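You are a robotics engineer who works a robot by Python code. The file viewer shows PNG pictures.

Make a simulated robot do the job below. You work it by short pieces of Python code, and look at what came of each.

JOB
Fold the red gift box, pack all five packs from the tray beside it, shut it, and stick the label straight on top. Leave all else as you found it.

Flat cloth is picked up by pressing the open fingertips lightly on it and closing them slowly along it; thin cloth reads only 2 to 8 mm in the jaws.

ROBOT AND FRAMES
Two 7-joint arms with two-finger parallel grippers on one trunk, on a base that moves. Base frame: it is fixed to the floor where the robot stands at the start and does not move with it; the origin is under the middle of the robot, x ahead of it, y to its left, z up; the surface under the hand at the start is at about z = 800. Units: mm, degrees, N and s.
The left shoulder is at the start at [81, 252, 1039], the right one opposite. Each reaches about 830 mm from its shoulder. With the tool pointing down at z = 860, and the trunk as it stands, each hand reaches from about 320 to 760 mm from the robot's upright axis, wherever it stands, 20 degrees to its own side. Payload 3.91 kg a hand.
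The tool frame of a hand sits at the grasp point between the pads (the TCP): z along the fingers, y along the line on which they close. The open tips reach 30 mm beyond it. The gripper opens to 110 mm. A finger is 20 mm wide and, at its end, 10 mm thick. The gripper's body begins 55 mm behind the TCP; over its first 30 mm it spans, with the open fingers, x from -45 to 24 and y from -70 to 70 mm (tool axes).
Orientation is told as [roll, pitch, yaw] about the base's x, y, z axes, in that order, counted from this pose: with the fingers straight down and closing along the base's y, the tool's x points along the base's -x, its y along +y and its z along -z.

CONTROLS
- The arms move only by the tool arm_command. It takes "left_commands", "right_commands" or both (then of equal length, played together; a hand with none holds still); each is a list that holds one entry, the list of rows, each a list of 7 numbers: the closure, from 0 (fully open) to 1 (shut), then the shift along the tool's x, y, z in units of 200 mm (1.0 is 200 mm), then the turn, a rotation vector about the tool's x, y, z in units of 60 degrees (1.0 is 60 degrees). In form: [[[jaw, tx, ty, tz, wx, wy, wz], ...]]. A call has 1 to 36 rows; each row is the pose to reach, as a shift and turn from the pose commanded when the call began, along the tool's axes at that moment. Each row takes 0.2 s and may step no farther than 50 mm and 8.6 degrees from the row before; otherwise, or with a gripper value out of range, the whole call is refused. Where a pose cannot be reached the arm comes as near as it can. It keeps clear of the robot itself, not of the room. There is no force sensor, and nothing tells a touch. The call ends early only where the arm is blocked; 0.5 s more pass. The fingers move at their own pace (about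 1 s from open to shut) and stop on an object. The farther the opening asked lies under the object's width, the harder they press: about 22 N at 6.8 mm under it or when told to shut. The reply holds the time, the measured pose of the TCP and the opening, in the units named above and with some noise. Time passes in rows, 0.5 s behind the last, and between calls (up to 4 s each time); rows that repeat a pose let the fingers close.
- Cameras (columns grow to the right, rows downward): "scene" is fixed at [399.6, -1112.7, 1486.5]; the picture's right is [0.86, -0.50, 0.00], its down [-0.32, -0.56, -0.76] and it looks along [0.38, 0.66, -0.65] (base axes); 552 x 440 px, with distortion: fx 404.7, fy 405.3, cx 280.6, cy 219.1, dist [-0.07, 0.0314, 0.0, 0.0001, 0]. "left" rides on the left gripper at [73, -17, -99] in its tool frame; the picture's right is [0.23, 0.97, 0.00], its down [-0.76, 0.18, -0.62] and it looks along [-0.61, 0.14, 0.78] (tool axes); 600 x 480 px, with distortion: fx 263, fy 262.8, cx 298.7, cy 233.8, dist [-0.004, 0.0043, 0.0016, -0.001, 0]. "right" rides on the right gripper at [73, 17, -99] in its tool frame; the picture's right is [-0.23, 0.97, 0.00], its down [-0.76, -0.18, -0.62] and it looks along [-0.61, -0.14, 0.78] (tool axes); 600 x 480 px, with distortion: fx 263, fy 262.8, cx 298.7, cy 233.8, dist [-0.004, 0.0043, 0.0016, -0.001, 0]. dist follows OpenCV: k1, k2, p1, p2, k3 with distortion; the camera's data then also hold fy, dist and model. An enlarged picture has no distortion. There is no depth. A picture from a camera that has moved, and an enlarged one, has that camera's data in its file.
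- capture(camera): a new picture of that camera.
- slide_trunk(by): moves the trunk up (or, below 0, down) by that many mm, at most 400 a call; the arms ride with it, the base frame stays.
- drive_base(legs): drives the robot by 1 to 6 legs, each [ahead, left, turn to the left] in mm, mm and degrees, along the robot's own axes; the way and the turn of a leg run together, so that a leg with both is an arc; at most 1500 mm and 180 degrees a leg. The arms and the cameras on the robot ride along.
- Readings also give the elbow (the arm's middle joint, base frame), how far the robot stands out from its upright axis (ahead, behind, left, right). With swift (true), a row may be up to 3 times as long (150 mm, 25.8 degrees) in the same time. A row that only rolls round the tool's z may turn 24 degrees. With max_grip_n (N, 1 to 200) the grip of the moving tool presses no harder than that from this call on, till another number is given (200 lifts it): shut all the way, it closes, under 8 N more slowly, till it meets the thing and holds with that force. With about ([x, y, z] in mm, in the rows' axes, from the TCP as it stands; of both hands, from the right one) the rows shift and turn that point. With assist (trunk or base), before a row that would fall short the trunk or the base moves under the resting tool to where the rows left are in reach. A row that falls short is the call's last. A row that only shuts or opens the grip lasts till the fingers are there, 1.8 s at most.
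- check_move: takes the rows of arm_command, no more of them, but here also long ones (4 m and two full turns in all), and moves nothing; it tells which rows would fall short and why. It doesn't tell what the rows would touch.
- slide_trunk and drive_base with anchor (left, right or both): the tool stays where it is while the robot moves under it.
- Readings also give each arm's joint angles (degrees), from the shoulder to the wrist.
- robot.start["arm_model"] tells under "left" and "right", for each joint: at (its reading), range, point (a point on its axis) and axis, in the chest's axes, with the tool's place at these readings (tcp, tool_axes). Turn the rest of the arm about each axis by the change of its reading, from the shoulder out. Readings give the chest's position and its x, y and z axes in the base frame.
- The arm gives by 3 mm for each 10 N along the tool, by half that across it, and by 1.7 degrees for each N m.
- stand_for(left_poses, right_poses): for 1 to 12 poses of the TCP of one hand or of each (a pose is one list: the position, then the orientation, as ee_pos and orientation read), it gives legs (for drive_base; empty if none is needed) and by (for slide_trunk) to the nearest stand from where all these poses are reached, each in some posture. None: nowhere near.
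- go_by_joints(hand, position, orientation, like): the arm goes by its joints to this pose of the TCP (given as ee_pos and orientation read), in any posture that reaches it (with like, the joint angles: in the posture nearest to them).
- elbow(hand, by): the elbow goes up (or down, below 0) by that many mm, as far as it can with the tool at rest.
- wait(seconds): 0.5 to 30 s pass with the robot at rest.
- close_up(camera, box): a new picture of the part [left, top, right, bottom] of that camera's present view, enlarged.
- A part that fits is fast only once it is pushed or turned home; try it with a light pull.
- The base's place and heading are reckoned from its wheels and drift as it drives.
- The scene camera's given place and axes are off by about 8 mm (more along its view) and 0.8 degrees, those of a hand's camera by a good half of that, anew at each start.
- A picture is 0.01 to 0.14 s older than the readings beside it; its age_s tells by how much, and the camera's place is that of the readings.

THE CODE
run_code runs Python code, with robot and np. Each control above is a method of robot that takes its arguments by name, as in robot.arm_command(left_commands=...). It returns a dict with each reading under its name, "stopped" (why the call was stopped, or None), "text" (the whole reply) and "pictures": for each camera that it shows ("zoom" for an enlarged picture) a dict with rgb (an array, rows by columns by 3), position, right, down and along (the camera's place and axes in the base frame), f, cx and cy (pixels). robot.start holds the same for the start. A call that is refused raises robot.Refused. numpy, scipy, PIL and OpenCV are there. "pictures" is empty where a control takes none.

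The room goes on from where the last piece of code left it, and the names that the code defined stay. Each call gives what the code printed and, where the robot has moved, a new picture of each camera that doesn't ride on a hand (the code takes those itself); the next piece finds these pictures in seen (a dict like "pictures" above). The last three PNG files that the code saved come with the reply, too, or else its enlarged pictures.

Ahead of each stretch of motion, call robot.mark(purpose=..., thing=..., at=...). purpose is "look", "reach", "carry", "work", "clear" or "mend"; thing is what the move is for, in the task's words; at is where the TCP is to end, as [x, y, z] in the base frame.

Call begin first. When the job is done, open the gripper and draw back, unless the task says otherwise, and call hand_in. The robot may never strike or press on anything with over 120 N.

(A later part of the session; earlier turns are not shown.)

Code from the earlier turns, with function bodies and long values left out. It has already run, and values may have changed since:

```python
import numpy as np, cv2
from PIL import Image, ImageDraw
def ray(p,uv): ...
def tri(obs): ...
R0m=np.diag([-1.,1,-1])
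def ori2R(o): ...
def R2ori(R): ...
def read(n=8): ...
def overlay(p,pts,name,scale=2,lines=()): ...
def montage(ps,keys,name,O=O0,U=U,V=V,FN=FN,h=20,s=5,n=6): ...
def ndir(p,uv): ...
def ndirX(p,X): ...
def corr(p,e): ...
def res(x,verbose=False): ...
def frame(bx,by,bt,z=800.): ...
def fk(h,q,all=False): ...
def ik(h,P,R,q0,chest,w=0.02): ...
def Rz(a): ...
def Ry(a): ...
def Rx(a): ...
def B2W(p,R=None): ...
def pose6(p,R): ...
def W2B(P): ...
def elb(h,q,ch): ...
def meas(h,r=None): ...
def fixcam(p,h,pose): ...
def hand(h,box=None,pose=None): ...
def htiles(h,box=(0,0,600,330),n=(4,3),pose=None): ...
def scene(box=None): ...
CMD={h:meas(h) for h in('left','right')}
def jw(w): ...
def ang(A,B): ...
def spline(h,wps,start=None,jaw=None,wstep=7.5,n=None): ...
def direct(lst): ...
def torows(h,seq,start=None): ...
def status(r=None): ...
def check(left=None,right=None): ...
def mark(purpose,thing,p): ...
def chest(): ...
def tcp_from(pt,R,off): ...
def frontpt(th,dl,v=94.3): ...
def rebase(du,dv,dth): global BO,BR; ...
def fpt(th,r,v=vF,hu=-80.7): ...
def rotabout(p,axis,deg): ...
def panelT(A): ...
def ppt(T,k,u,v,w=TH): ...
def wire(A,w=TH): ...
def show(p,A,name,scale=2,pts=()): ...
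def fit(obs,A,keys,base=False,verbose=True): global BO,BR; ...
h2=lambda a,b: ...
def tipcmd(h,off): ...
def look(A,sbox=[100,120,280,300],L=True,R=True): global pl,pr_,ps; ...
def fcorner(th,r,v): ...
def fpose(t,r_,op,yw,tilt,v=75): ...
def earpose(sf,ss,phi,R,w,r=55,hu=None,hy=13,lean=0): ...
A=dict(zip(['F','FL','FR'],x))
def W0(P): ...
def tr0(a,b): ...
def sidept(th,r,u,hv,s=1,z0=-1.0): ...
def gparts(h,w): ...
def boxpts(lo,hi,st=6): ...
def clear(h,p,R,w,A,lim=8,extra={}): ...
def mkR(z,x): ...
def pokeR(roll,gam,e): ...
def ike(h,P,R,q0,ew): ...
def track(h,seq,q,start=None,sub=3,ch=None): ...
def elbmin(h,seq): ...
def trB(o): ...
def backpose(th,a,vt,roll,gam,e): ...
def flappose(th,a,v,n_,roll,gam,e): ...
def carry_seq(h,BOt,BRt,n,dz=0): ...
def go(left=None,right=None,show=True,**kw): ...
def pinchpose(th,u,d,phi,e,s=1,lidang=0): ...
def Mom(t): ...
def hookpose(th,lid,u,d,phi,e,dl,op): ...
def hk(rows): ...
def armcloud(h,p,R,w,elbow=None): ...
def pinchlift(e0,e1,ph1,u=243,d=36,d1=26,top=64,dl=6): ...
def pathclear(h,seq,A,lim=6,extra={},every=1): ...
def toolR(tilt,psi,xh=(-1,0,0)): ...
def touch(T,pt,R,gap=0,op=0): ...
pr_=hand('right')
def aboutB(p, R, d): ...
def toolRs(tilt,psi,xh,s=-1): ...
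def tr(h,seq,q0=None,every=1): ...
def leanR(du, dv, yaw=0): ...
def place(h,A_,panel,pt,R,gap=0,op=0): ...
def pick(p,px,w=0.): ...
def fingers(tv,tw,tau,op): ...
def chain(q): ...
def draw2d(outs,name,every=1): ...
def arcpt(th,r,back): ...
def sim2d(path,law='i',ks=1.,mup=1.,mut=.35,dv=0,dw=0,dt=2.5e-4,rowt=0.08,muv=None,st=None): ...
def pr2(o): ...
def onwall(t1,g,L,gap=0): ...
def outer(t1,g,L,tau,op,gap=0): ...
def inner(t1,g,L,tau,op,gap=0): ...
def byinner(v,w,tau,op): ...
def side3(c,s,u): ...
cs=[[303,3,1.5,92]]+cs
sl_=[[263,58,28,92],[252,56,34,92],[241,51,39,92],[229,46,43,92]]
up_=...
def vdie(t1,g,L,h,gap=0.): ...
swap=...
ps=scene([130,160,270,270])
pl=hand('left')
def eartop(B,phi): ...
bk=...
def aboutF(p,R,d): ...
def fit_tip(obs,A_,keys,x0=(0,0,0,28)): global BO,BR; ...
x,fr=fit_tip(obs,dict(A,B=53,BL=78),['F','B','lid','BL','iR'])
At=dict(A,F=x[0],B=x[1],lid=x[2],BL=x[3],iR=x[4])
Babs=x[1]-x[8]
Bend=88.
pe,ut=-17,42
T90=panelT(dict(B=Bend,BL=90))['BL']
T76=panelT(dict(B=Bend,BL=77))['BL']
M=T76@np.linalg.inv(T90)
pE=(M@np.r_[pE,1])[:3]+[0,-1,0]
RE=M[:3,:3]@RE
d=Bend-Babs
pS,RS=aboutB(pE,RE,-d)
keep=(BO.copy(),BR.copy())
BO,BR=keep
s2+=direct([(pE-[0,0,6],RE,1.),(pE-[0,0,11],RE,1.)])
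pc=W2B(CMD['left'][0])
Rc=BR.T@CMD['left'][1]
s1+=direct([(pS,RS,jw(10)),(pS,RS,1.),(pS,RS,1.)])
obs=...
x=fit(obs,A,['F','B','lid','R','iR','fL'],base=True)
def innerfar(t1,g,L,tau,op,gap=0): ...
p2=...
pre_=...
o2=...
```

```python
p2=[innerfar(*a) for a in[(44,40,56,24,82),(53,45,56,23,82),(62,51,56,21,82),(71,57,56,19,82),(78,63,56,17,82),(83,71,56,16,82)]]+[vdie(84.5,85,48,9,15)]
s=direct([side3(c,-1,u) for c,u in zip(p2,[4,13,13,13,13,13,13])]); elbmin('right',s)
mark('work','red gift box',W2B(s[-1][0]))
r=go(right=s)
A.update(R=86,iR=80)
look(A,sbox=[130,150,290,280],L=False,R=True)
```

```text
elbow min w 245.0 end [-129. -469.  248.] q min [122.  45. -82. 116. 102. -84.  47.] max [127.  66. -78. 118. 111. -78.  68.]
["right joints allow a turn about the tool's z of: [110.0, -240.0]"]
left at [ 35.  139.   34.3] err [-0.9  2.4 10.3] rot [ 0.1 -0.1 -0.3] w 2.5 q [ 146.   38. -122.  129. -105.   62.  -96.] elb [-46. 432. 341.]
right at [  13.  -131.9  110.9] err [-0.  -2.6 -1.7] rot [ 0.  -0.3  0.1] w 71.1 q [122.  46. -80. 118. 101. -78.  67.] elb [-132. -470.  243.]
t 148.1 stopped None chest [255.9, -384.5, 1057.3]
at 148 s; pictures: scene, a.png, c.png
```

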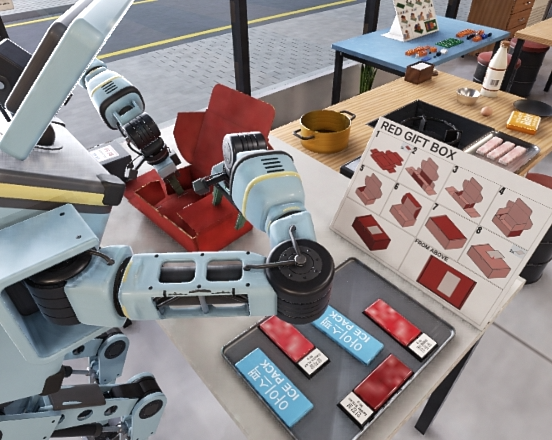

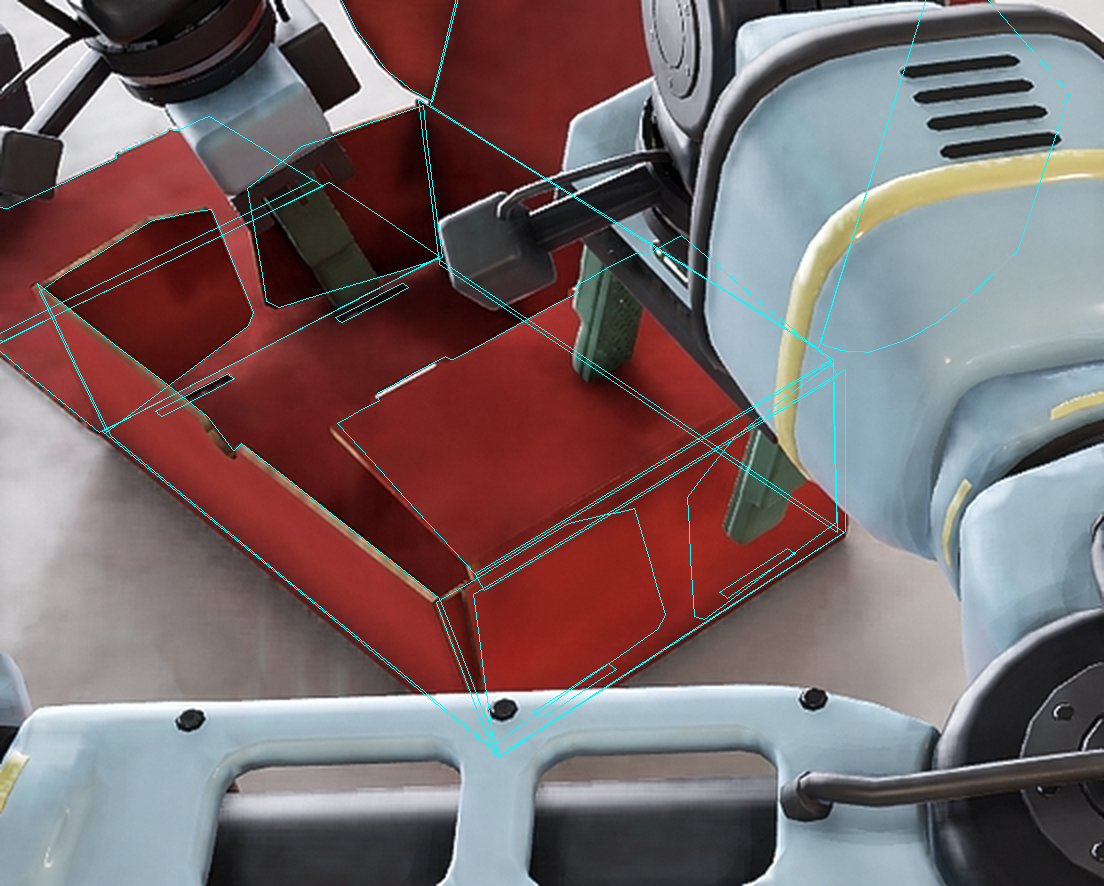

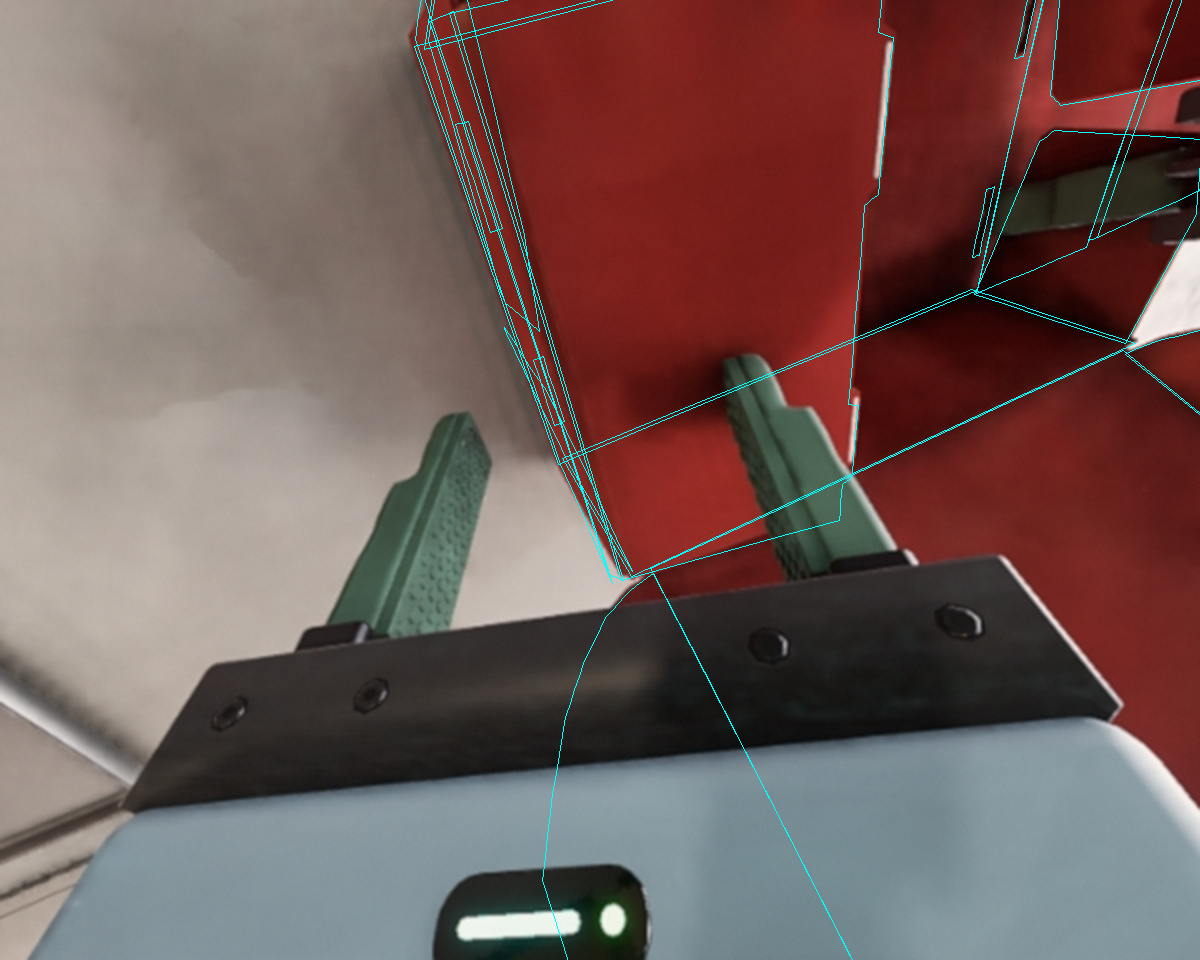

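```python
p3=[vdie(86.5,97,49,15,5),vdie(87.5,109,51,23,0.5),vdie(88,121,53,31,-0.5),vdie(88.5,133,55,39,-0.5)]
print(np.round(p3,1))
s=direct([side3(c,-1,12) for c in p3])
mark('work','red gift box',W2B(s[-1][0]))
r=go(right=s)
A.update(R=88,iR=132)
look(A,sbox=[130,150,290,280],L=False,R=True)
```

```text
[[138.7  67.2  17.1  61.6]
 [132.8  59.6  14.   56.7]
 [131.   51.6  10.6  53. ]
 [130.3  43.7   7.4  48. ]]
["right joints allow a turn about the tool's z of: [100.0, -240.0]"]
left at [ 35.  139.   34.3] err [-0.9  2.4 10.3] rot [ 0.1 -0.1 -0.3] w 2.5 q [ 146.   38. -122.  129. -105.   62.  -96.] elb [-46. 432. 341.]
right at [  13.  -110.5   76.3] err [ 1.  -0.  -0.2] rot [-0.  -0.4  0.2] w 46.0 q [123.  36. -87. 116.  93. -85.  75.] elb [ -92. -425.  248.]
t 149.3 stopped None chest [255.9, -384.4, 1057.2]
at 149 s; pictures: scene, a.png, c.png
```

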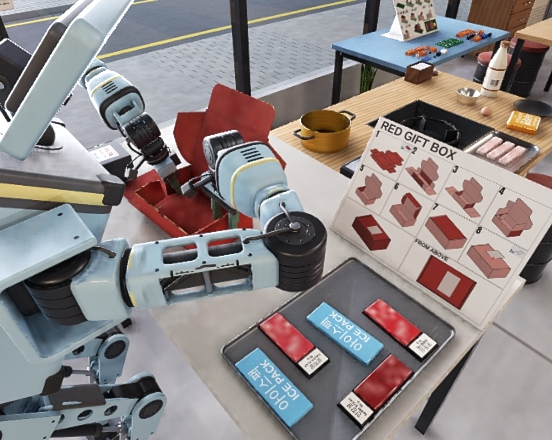

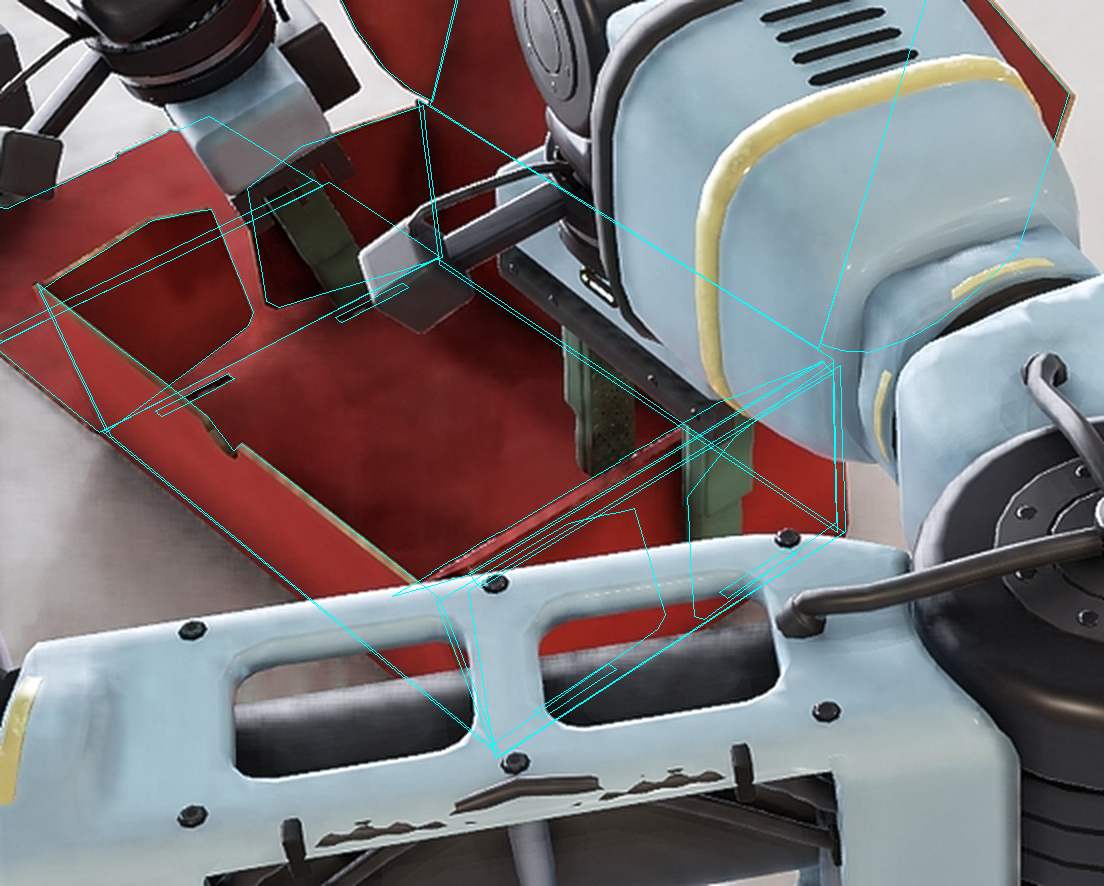

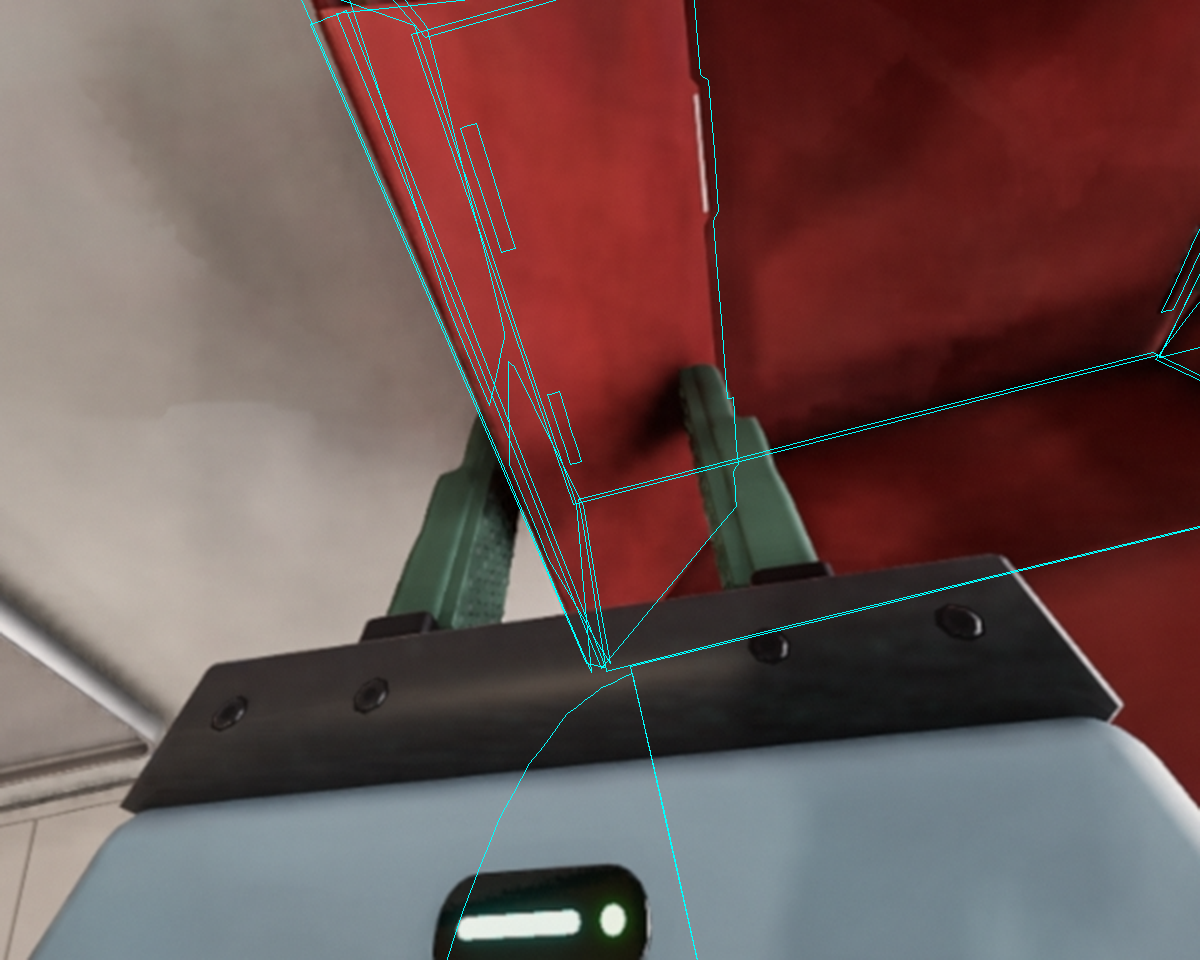

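```python
p4=[[130.2,37,4.5,38],[130,31,2.5,29],[129.8,27,1,20],[129.7,25,0,12]]
s=direct([side3(c,-1,12) for c in p4]); pz_=np.array([12,-125.4,54.])
s+=direct([(pz_,R0m,1.),(pz_,R0m,1.)])
mark('work','red gift box',pz_)
r=go(right=s)
A.update(R=90,iR=180)
look(A,sbox=[130,150,290,280],L=False,R=True); print(r['text'])
```

```text
["right joints allow a turn about the tool's z of: [90.0, -240.0]"]
left at [ 34.9 139.   34.3] err [-1.   2.5 10.3] rot [ 0.1 -0.1 -0.3] w 2.5 q [ 146.   37. -122.  129. -105.   62.  -96.] elb [-46. 432. 341.]
right at [  13.5 -124.3   58.5] err [1.5 1.1 4.5] rot [ 0.  -0.6  0.1] w 8.9 q [124.  34. -90. 116.  90. -90.  77.] elb [ -89. -417.  248.]
t 150.9 stopped None chest [255.0, -383.8, 1058.1]
time: 150.9
left_ee_pos: [604.3, -161.9, 834.3]
left_orientation: [-0.4, -17.1, 1.7]
left_width: 2.5
left_joint angles: [146.4, 37.4, -122.2, 129.0, -104.6, 61.8, -96.1]
left_elbow: [445.4, 97.6, 1141.0]
right_ee_pos: [656.7, -420.9, 858.5]
right_orientation: [0.0, -0.6, 16.2]
right_width: 8.9
right_joint angles: [123.6, 34.5, -90.2, 115.8, 89.9, -89.6, 76.7]
right_elbow: [639.1, -730.8, 1048.1]
right joints allow a turn about the tool's z of: [90.0, -240.0]
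trunk travel left (down, up): [-308.0, 206.0]
robot x, y, heading: [195.9, -395.2, 11.7]
stands out: [492.0, 315.0, 510.0, 476.0]
chest position: [255.0, -383.8, 1058.1]
chest axes: [[0.8211, 0.168, -0.5456], [-0.2007, 0.9797, -0.0003], [0.5344, 0.1097, 0.8381]]
at 151 s; pictures: scene, a.png, c.png
```

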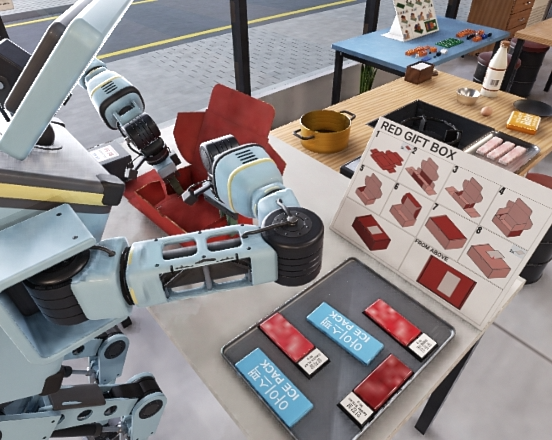

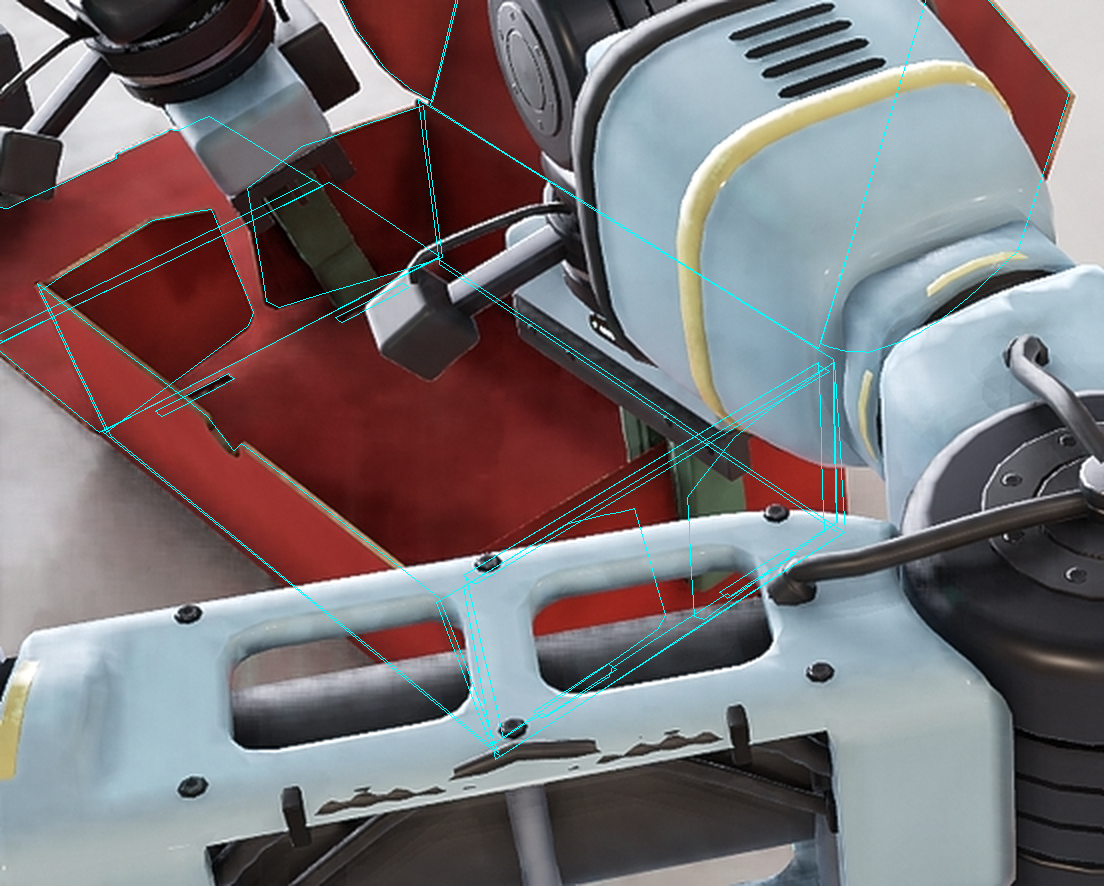

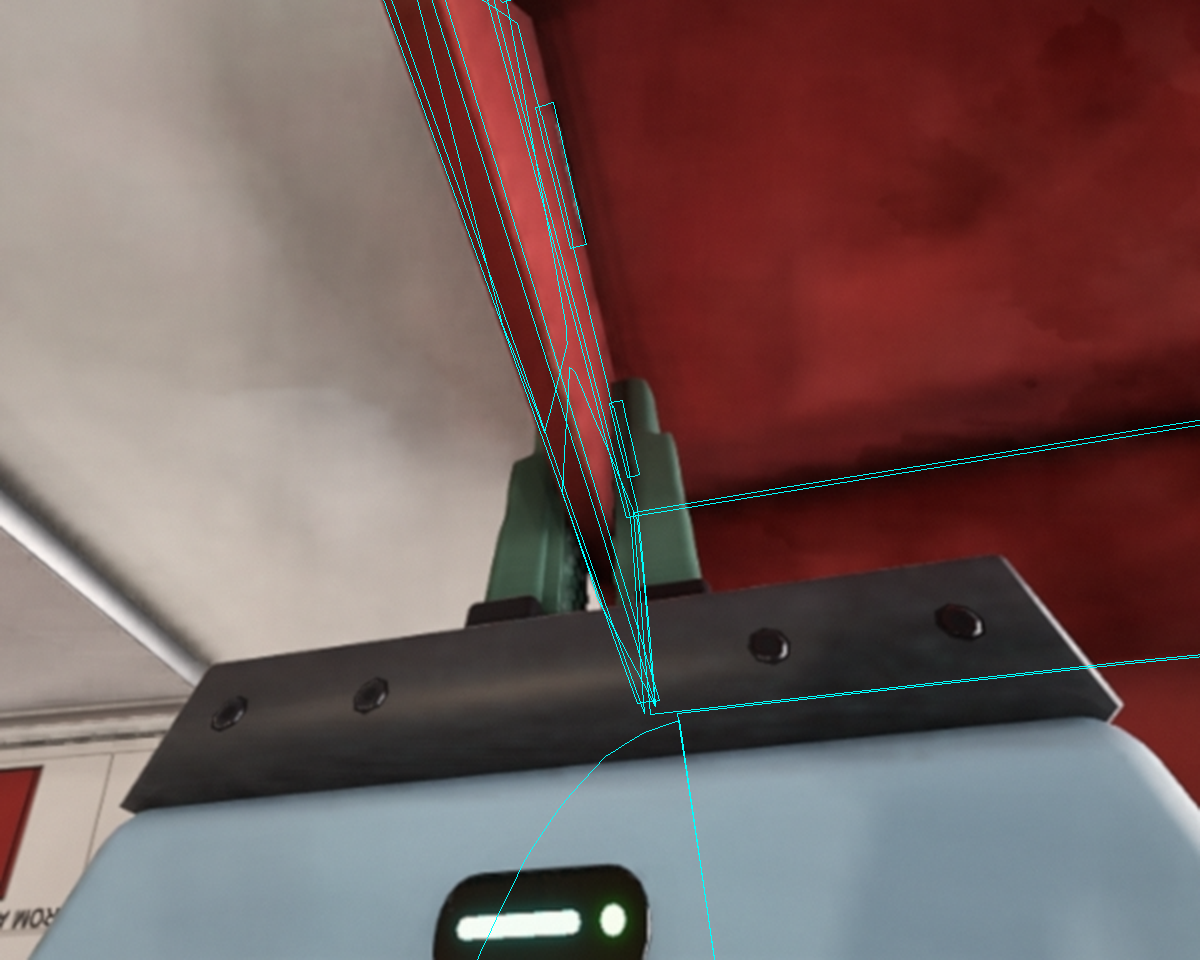

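```python
pz=hand('right',[200,0,400,160]); 
im=np.clip((pz['rgb']/255.)**0.55*255,0,255).astype(np.uint8); Image.fromarray(im).resize((1200,960),Image.BICUBIC).save('a.png')
pl=hand('left'); show(pl,None,'b.png',scale=1)
```

```text
at 151 s; pictures: a.png, b.png
```

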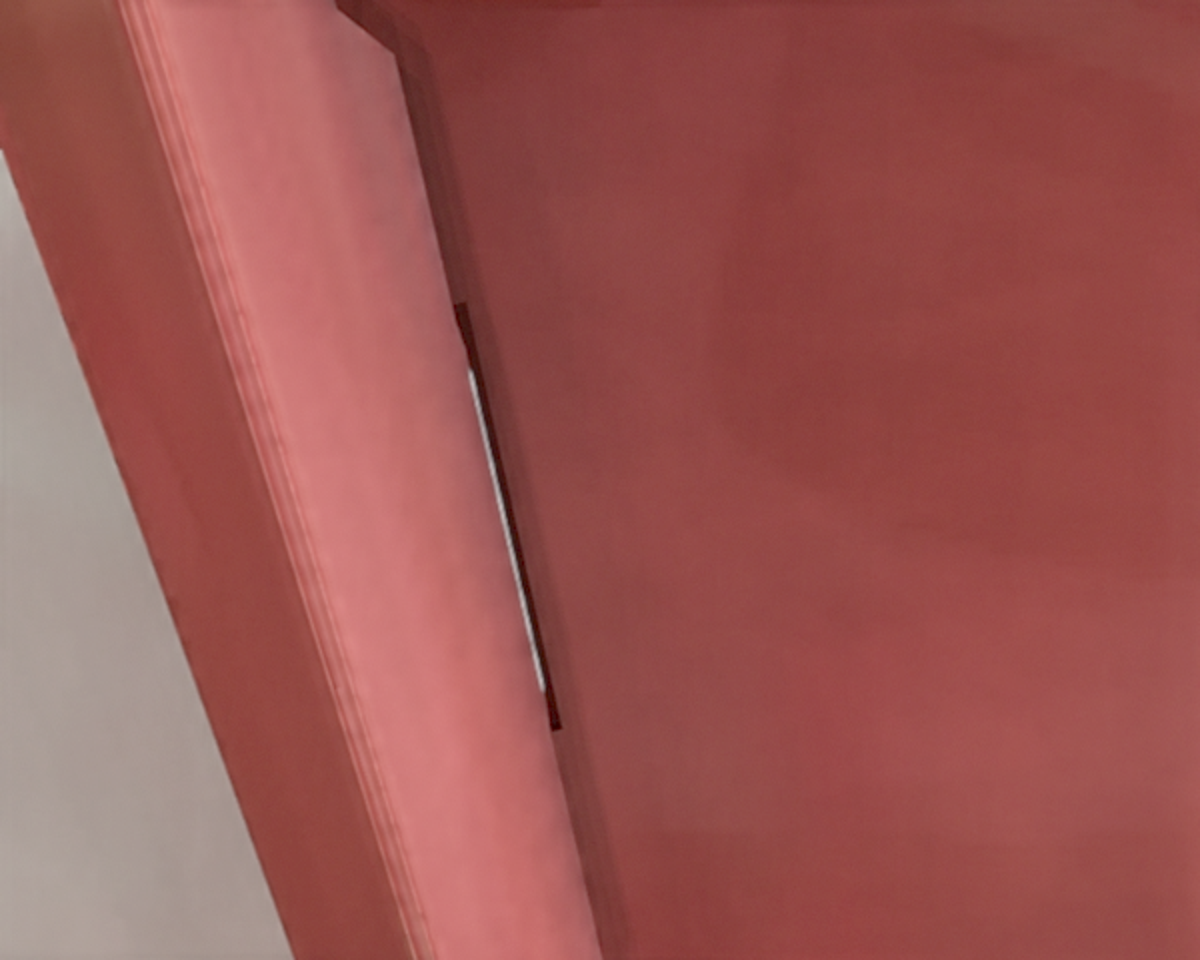

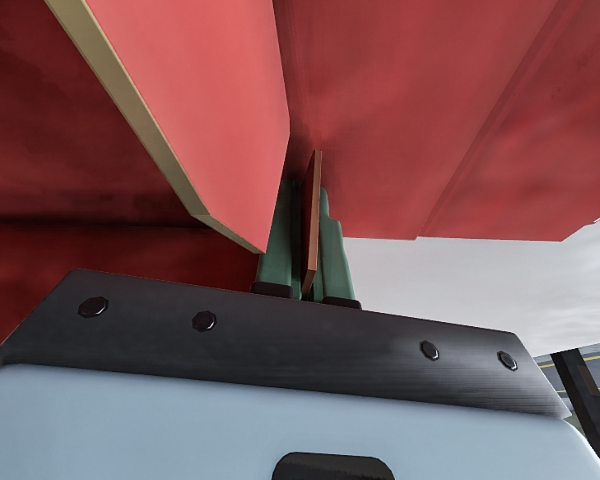

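```python
j7=jw(7.0)
lst=[([12,-125.8,54],R0m,j7),([12,-125.8,48],Ry(-6)@R0m,j7),([12,-125.8,42],Ry(-12)@R0m,j7),([12,-125.8,36],Ry(-18)@R0m,j7),([12,-125.8,30],Ry(-18)@R0m,j7),([12,-125.8,25],Ry(-18)@R0m,j7)]
s=direct(lst); elbmin('right',s); print(clear('right',[12,-125.4,39],Ry(-18)@R0m,9,A,12))
mark('work','red gift box',[12,-125.8,38])
r=go(right=s)
look(A,sbox=[130,150,290,280],L=False,R=True)
pz=hand('right',[200,0,400,160]); 
im=np.clip((pz['rgb']/255.)**0.55*255,0,255).astype(np.uint8); Image.fromarray(im).resize((1200,960),Image.BICUBIC).save('b.png')
```

```text
elbow min w 234.0 end [ -97. -429.  234.] q min [121.  35. -96. 116.  66. -89.  77.] max [123.  37. -91. 128.  90. -84.  88.]
{'tip/table': 7.4, 'tip/base': 5.1, 'tip/BR': -4.3, 'tip/R': 0.2, 'tip/iR': -0.1, 'tip/FR': 10.4, 'fing/FR': 2.2, 'fing/BR': -4.7, 'fing/R': 0.2, 'fing/iR': -0.1, 'fing/sR': 0.2, 'clamp/FR': -0.6, 'clamp/R': 0.2, 'clamp/sR': -0.1, 'clamp/iR': -0.1, 'clamp/BR': 11.0, 'body/FR': 3.4, 'body/R': 0.0, 'body/sR': 0.0, 'body/iR': 0.0, 'cam/F': 8.0, 'cam/FR': 10.3, 'cam/R': 9.9, 'cam/sR': 11.1, 'cam/iR': 11.1}
["right joints allow a turn about the tool's z of: [90.0, -270.0]"]
left at [ 34.9 138.8  34.3] err [-1.   2.3 10.3] rot [ 0.1 -0.1 -0.3] w 2.6 q [ 146.   37. -122.  129. -105.   62.  -96.] elb [-45. 431. 342.]
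right at [  12.6 -123.5   37.8] err [ 0.6  2.3 12.8] rot [-0.2  0.7  0.1] w 9.1 q [122.  37. -95. 127.  69. -85.  87.] elb [ -94. -429.  240.]
t 153.0 stopped None chest [254.5, -383.8, 1058.4]
at 153 s; pictures: scene, a.png, c.png, b.png
```

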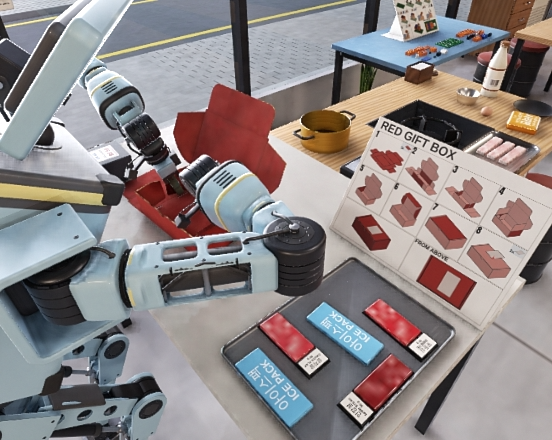

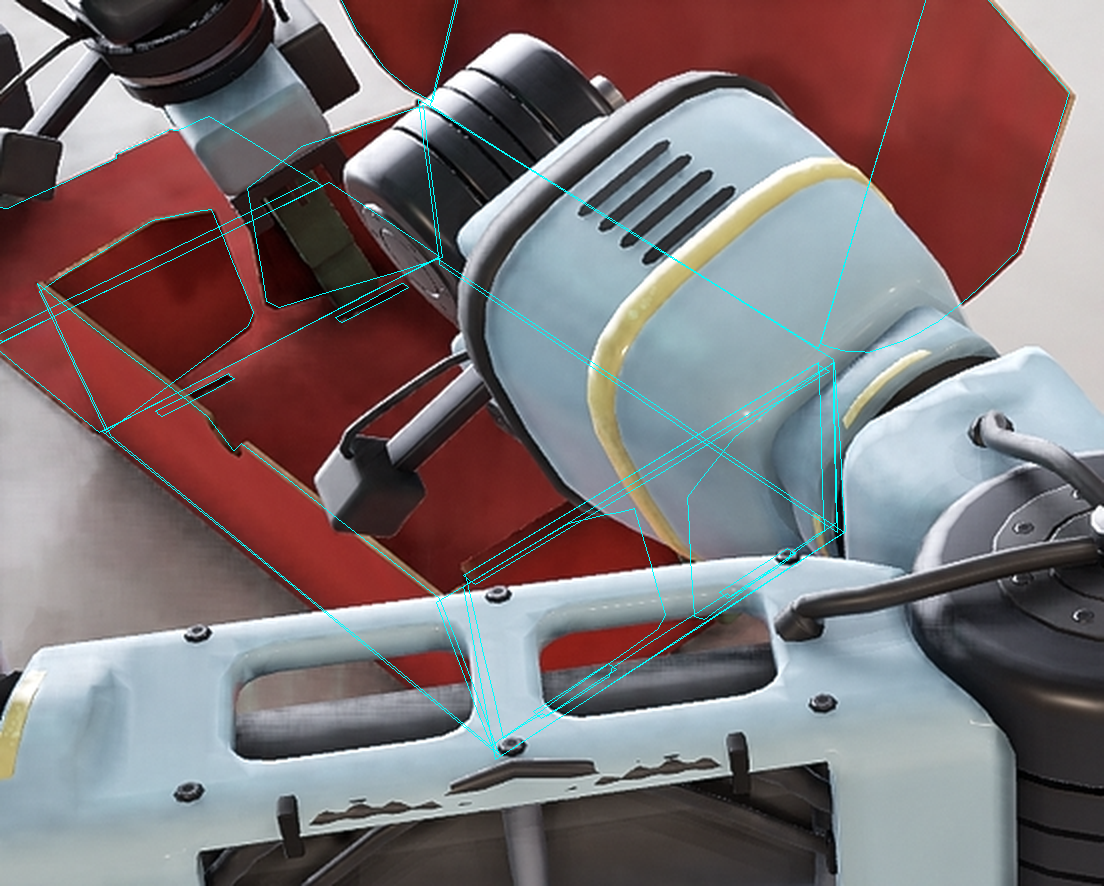

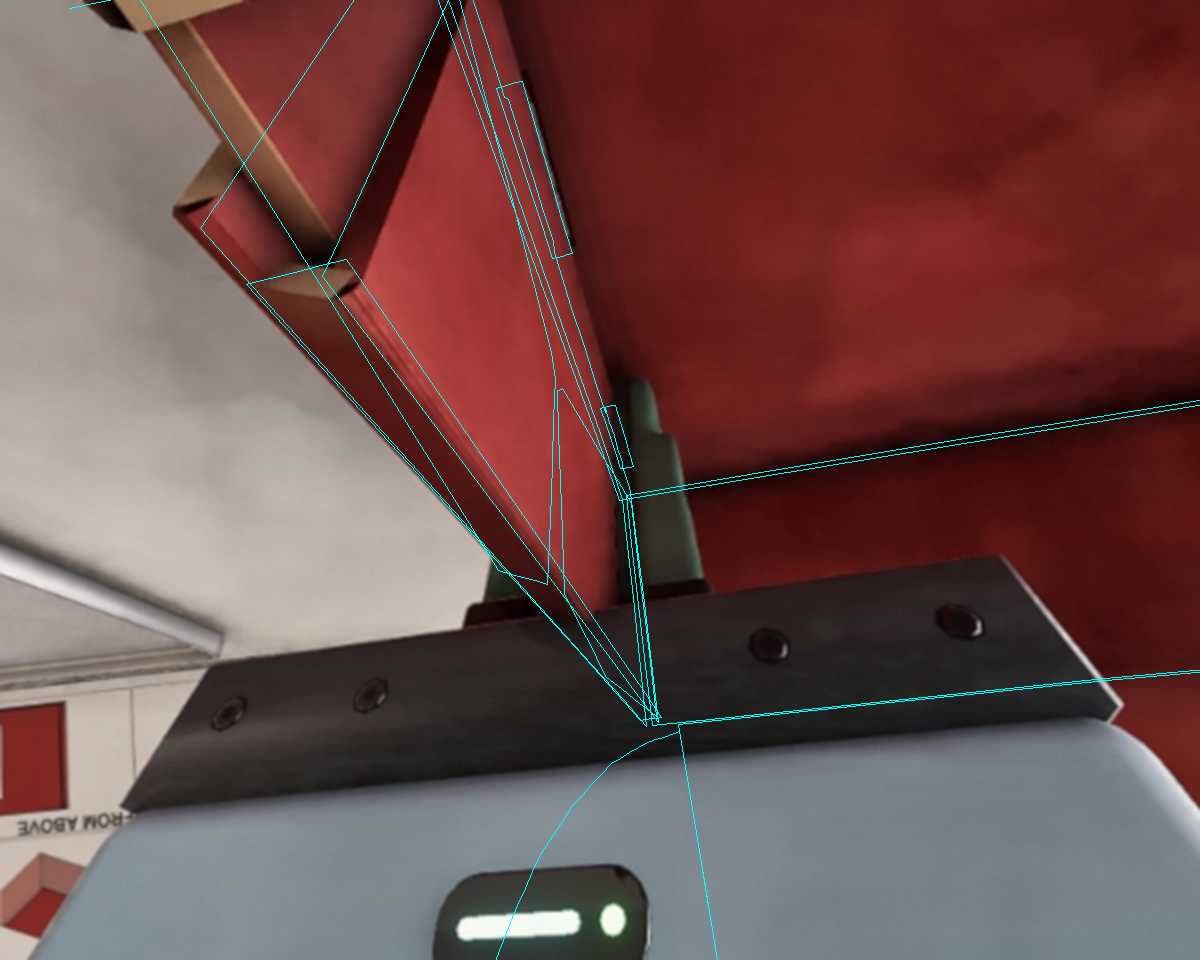

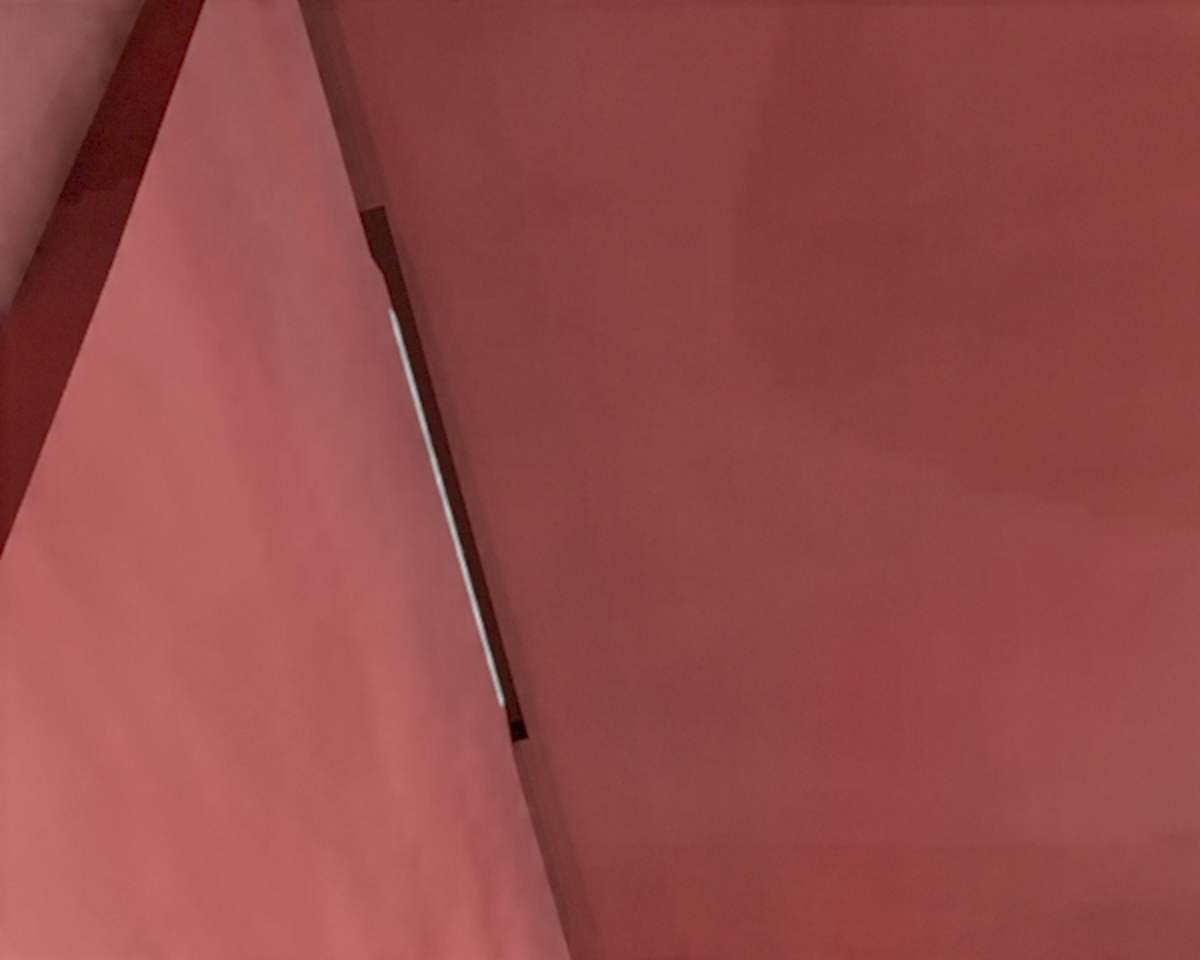

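```python
pz=hand('right',[30,0,230,160])
def bright(p,name,g=0.6,size=(1200,960)):
    im=np.clip((p['rgb']/255.)**g*255,0,255).astype(np.uint8); Image.fromarray(im).resize((im.shape[1]*2,im.shape[0]*2),Image.BICUBIC).save(name)
bright(pz,'a.png')
ps=scene([125,165,215,237]); bright(ps,'b.png',0.8)
```

```text
at 153 s; pictures: a.png, b.png
```

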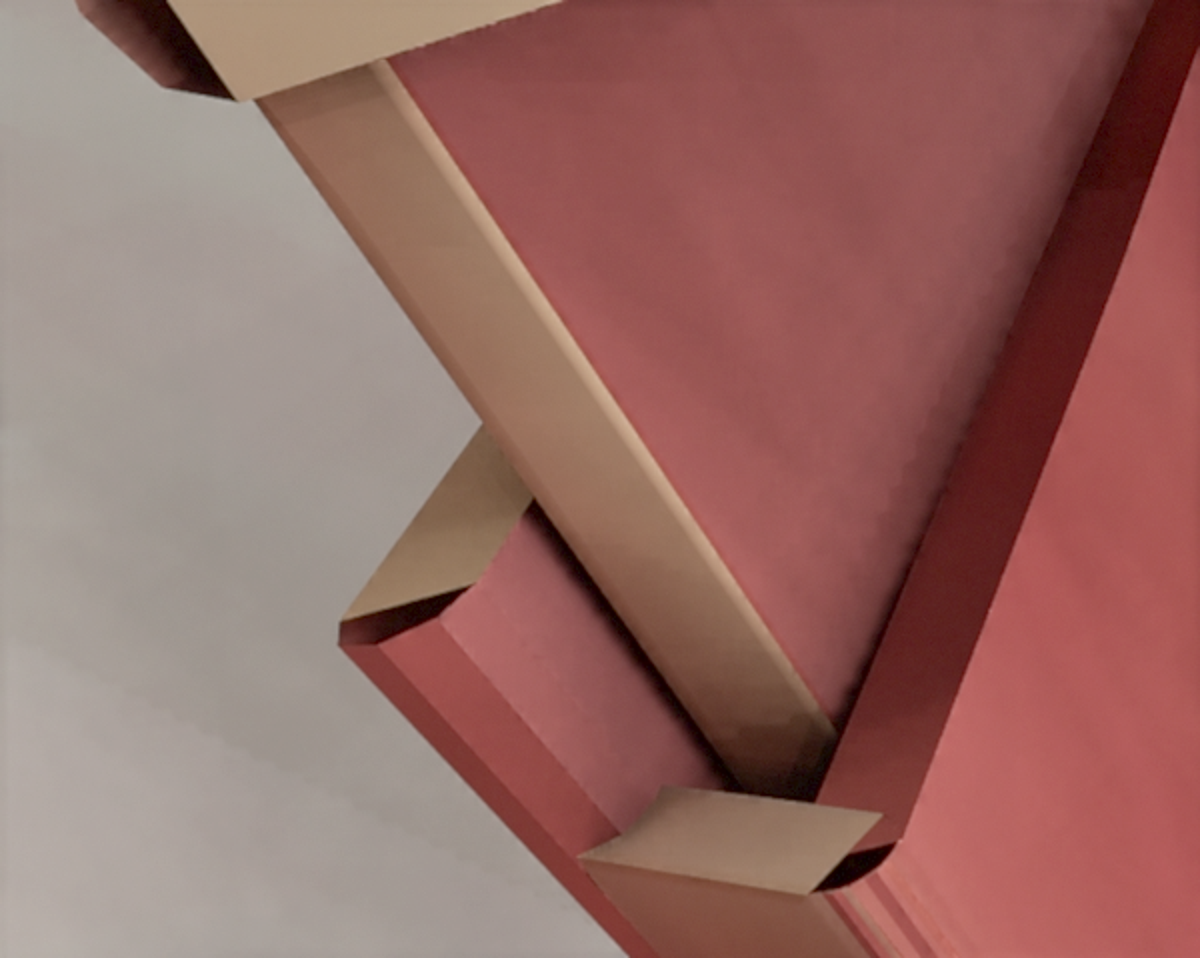

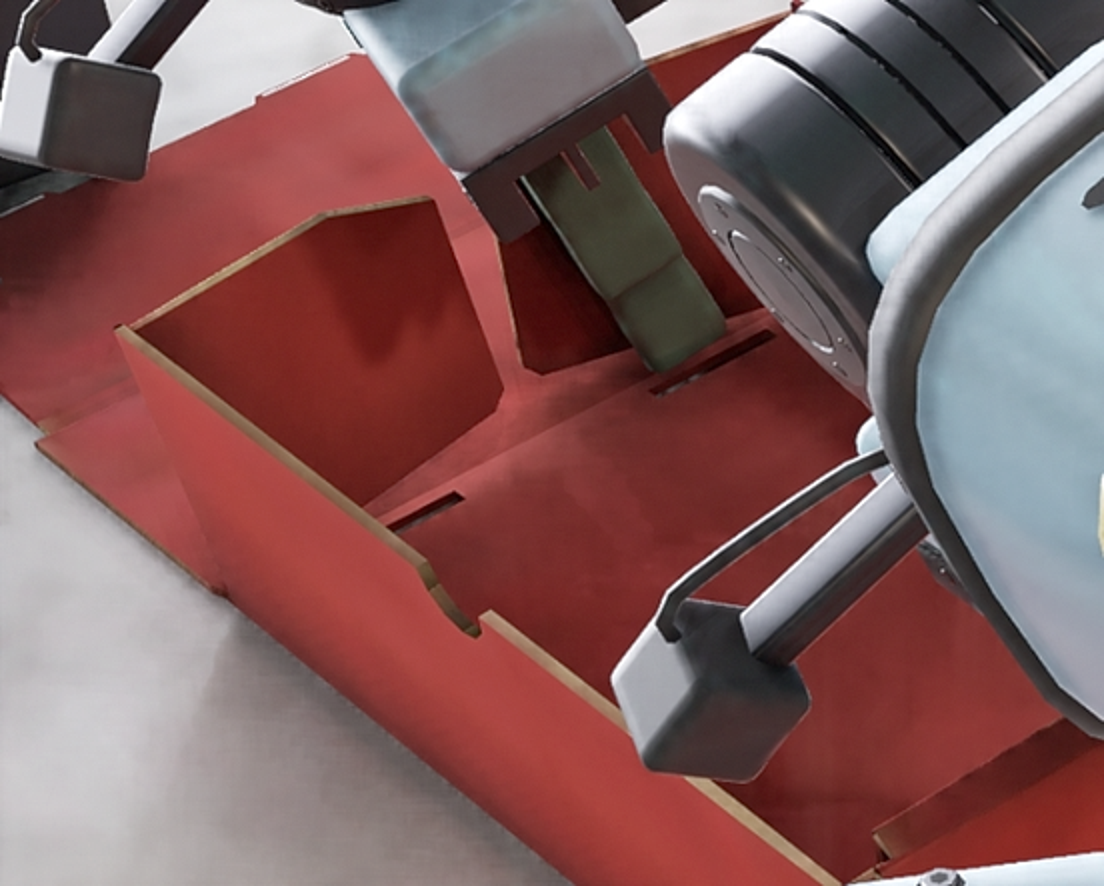

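```python
def onu(p,px,u):
    t,v=ray(p,np.array(px,float)); t=W2B(t); v=BR.T@v[0]; return t+v*(u-t[0])/v[0]
for nm,px,u in[('strip out bot',(663,787),-79),('out top',(580,857),-79),('in top',(808,893),-79),('in bot',(882,813),-79),('outer wall top out',(342,620),-83),('outer wall top in',(472,585),-83)]:
    print(nm,onu(pz,h2(*px),u).round(2))
a,b=onu(pz,h2(580,857),-79),onu(pz,h2(808,893),-79); print('tilt',np.degrees(np.arctan2(b[2]-a[2],b[1]-a[1])).round(1),'len',np.linalg.norm(b-a).round(2), W2B(pz['position']).round(1))
x=fit([(ps,h2(124,331),'F',-162.6,125.6),(ps,h2(430,565),'F',-162.6,10.5),(ps,h2(486,616),'F',-162.6,-10.5),(ps,h2(432,200),'FL',-144.8,202.7),(ps,h2(326,215),'FL',-157,178),(ps,h2(458,494),'base',-26.3,121.9),(ps,h2(658,392),'base',26.3,121.9),(ps,h2(38,444),'L',-83,210)],A,['F','FL'],base=True)
```

```text
strip out bot [ -79.   -126.49   80.19]
out top [ -79.   -127.73   82.02]
in top [ -79.   -122.03   85.09]
in bot [ -79.   -121.02   83.09]
outer wall top out [ -83.   -130.39   79.27]
outer wall top in [ -83.   -127.59   79.32]
tilt 28.3 len 6.47 [ -93.7 -105.8  109.4]
{'F': np.float64(82.8), 'FL': np.float64(85.3)} base [ 0.27 -0.94  0.22] res mm [-0.7 -0.6 -0.4  0.2  0.5 -0.7 -0.  -0.4  0.   0.5  1.2  0.5 -0.6  0.8 -0.  -0.2]
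at 153 s; pictures: none, as the robot has not moved
```

```python
A.update(F=82.8,FL=85.3)
pc=W2B(CMD['left'][0]); Rc=BR.T@CMD['left'][1]
s=direct([(pc+[0,0,11],Rc,jw(16))])
s+=spline('left',[(np.array([0.8,133,43.]),R0m,jw(34),14)],start=s[-1][:2],jaw=jw(16))
print(len(s),pathclear('left',s[1:],dict(A,B=83),4))
mark('reach','red gift box',[0.8,133,43])
r=go(left=s)
A.update(B=83)
pl=hand('left',[200,100,400,260]); show(pl,A,'b.png'); ps=scene([125,165,215,237]); show(ps,A,'a.png')
```

```text
4 {'tip/L': (3.7, 0)}
["left joints allow a turn about the tool's z of: [80.0, -270.0]"]
left at [  1.7 134.   42.2] err [ 0.9  1.  -0.8] rot [-0.2 -0.1 -0.3] w 34.4 q [ 145.   35. -118.  124.  -82.   68.  -93.] elb [-41. 420. 343.]
right at [  13.4 -124.7   36.7] err [ 1.4  1.1 11.7] rot [ 0.   0.8 -0.1] w 9.1 q [122.  37. -95. 127.  69. -85.  87.] elb [ -94. -427.  240.]
t 154.8 stopped None chest [255.3, -383.4, 1058.2]
at 155 s; pictures: scene, b.png, a.png
```

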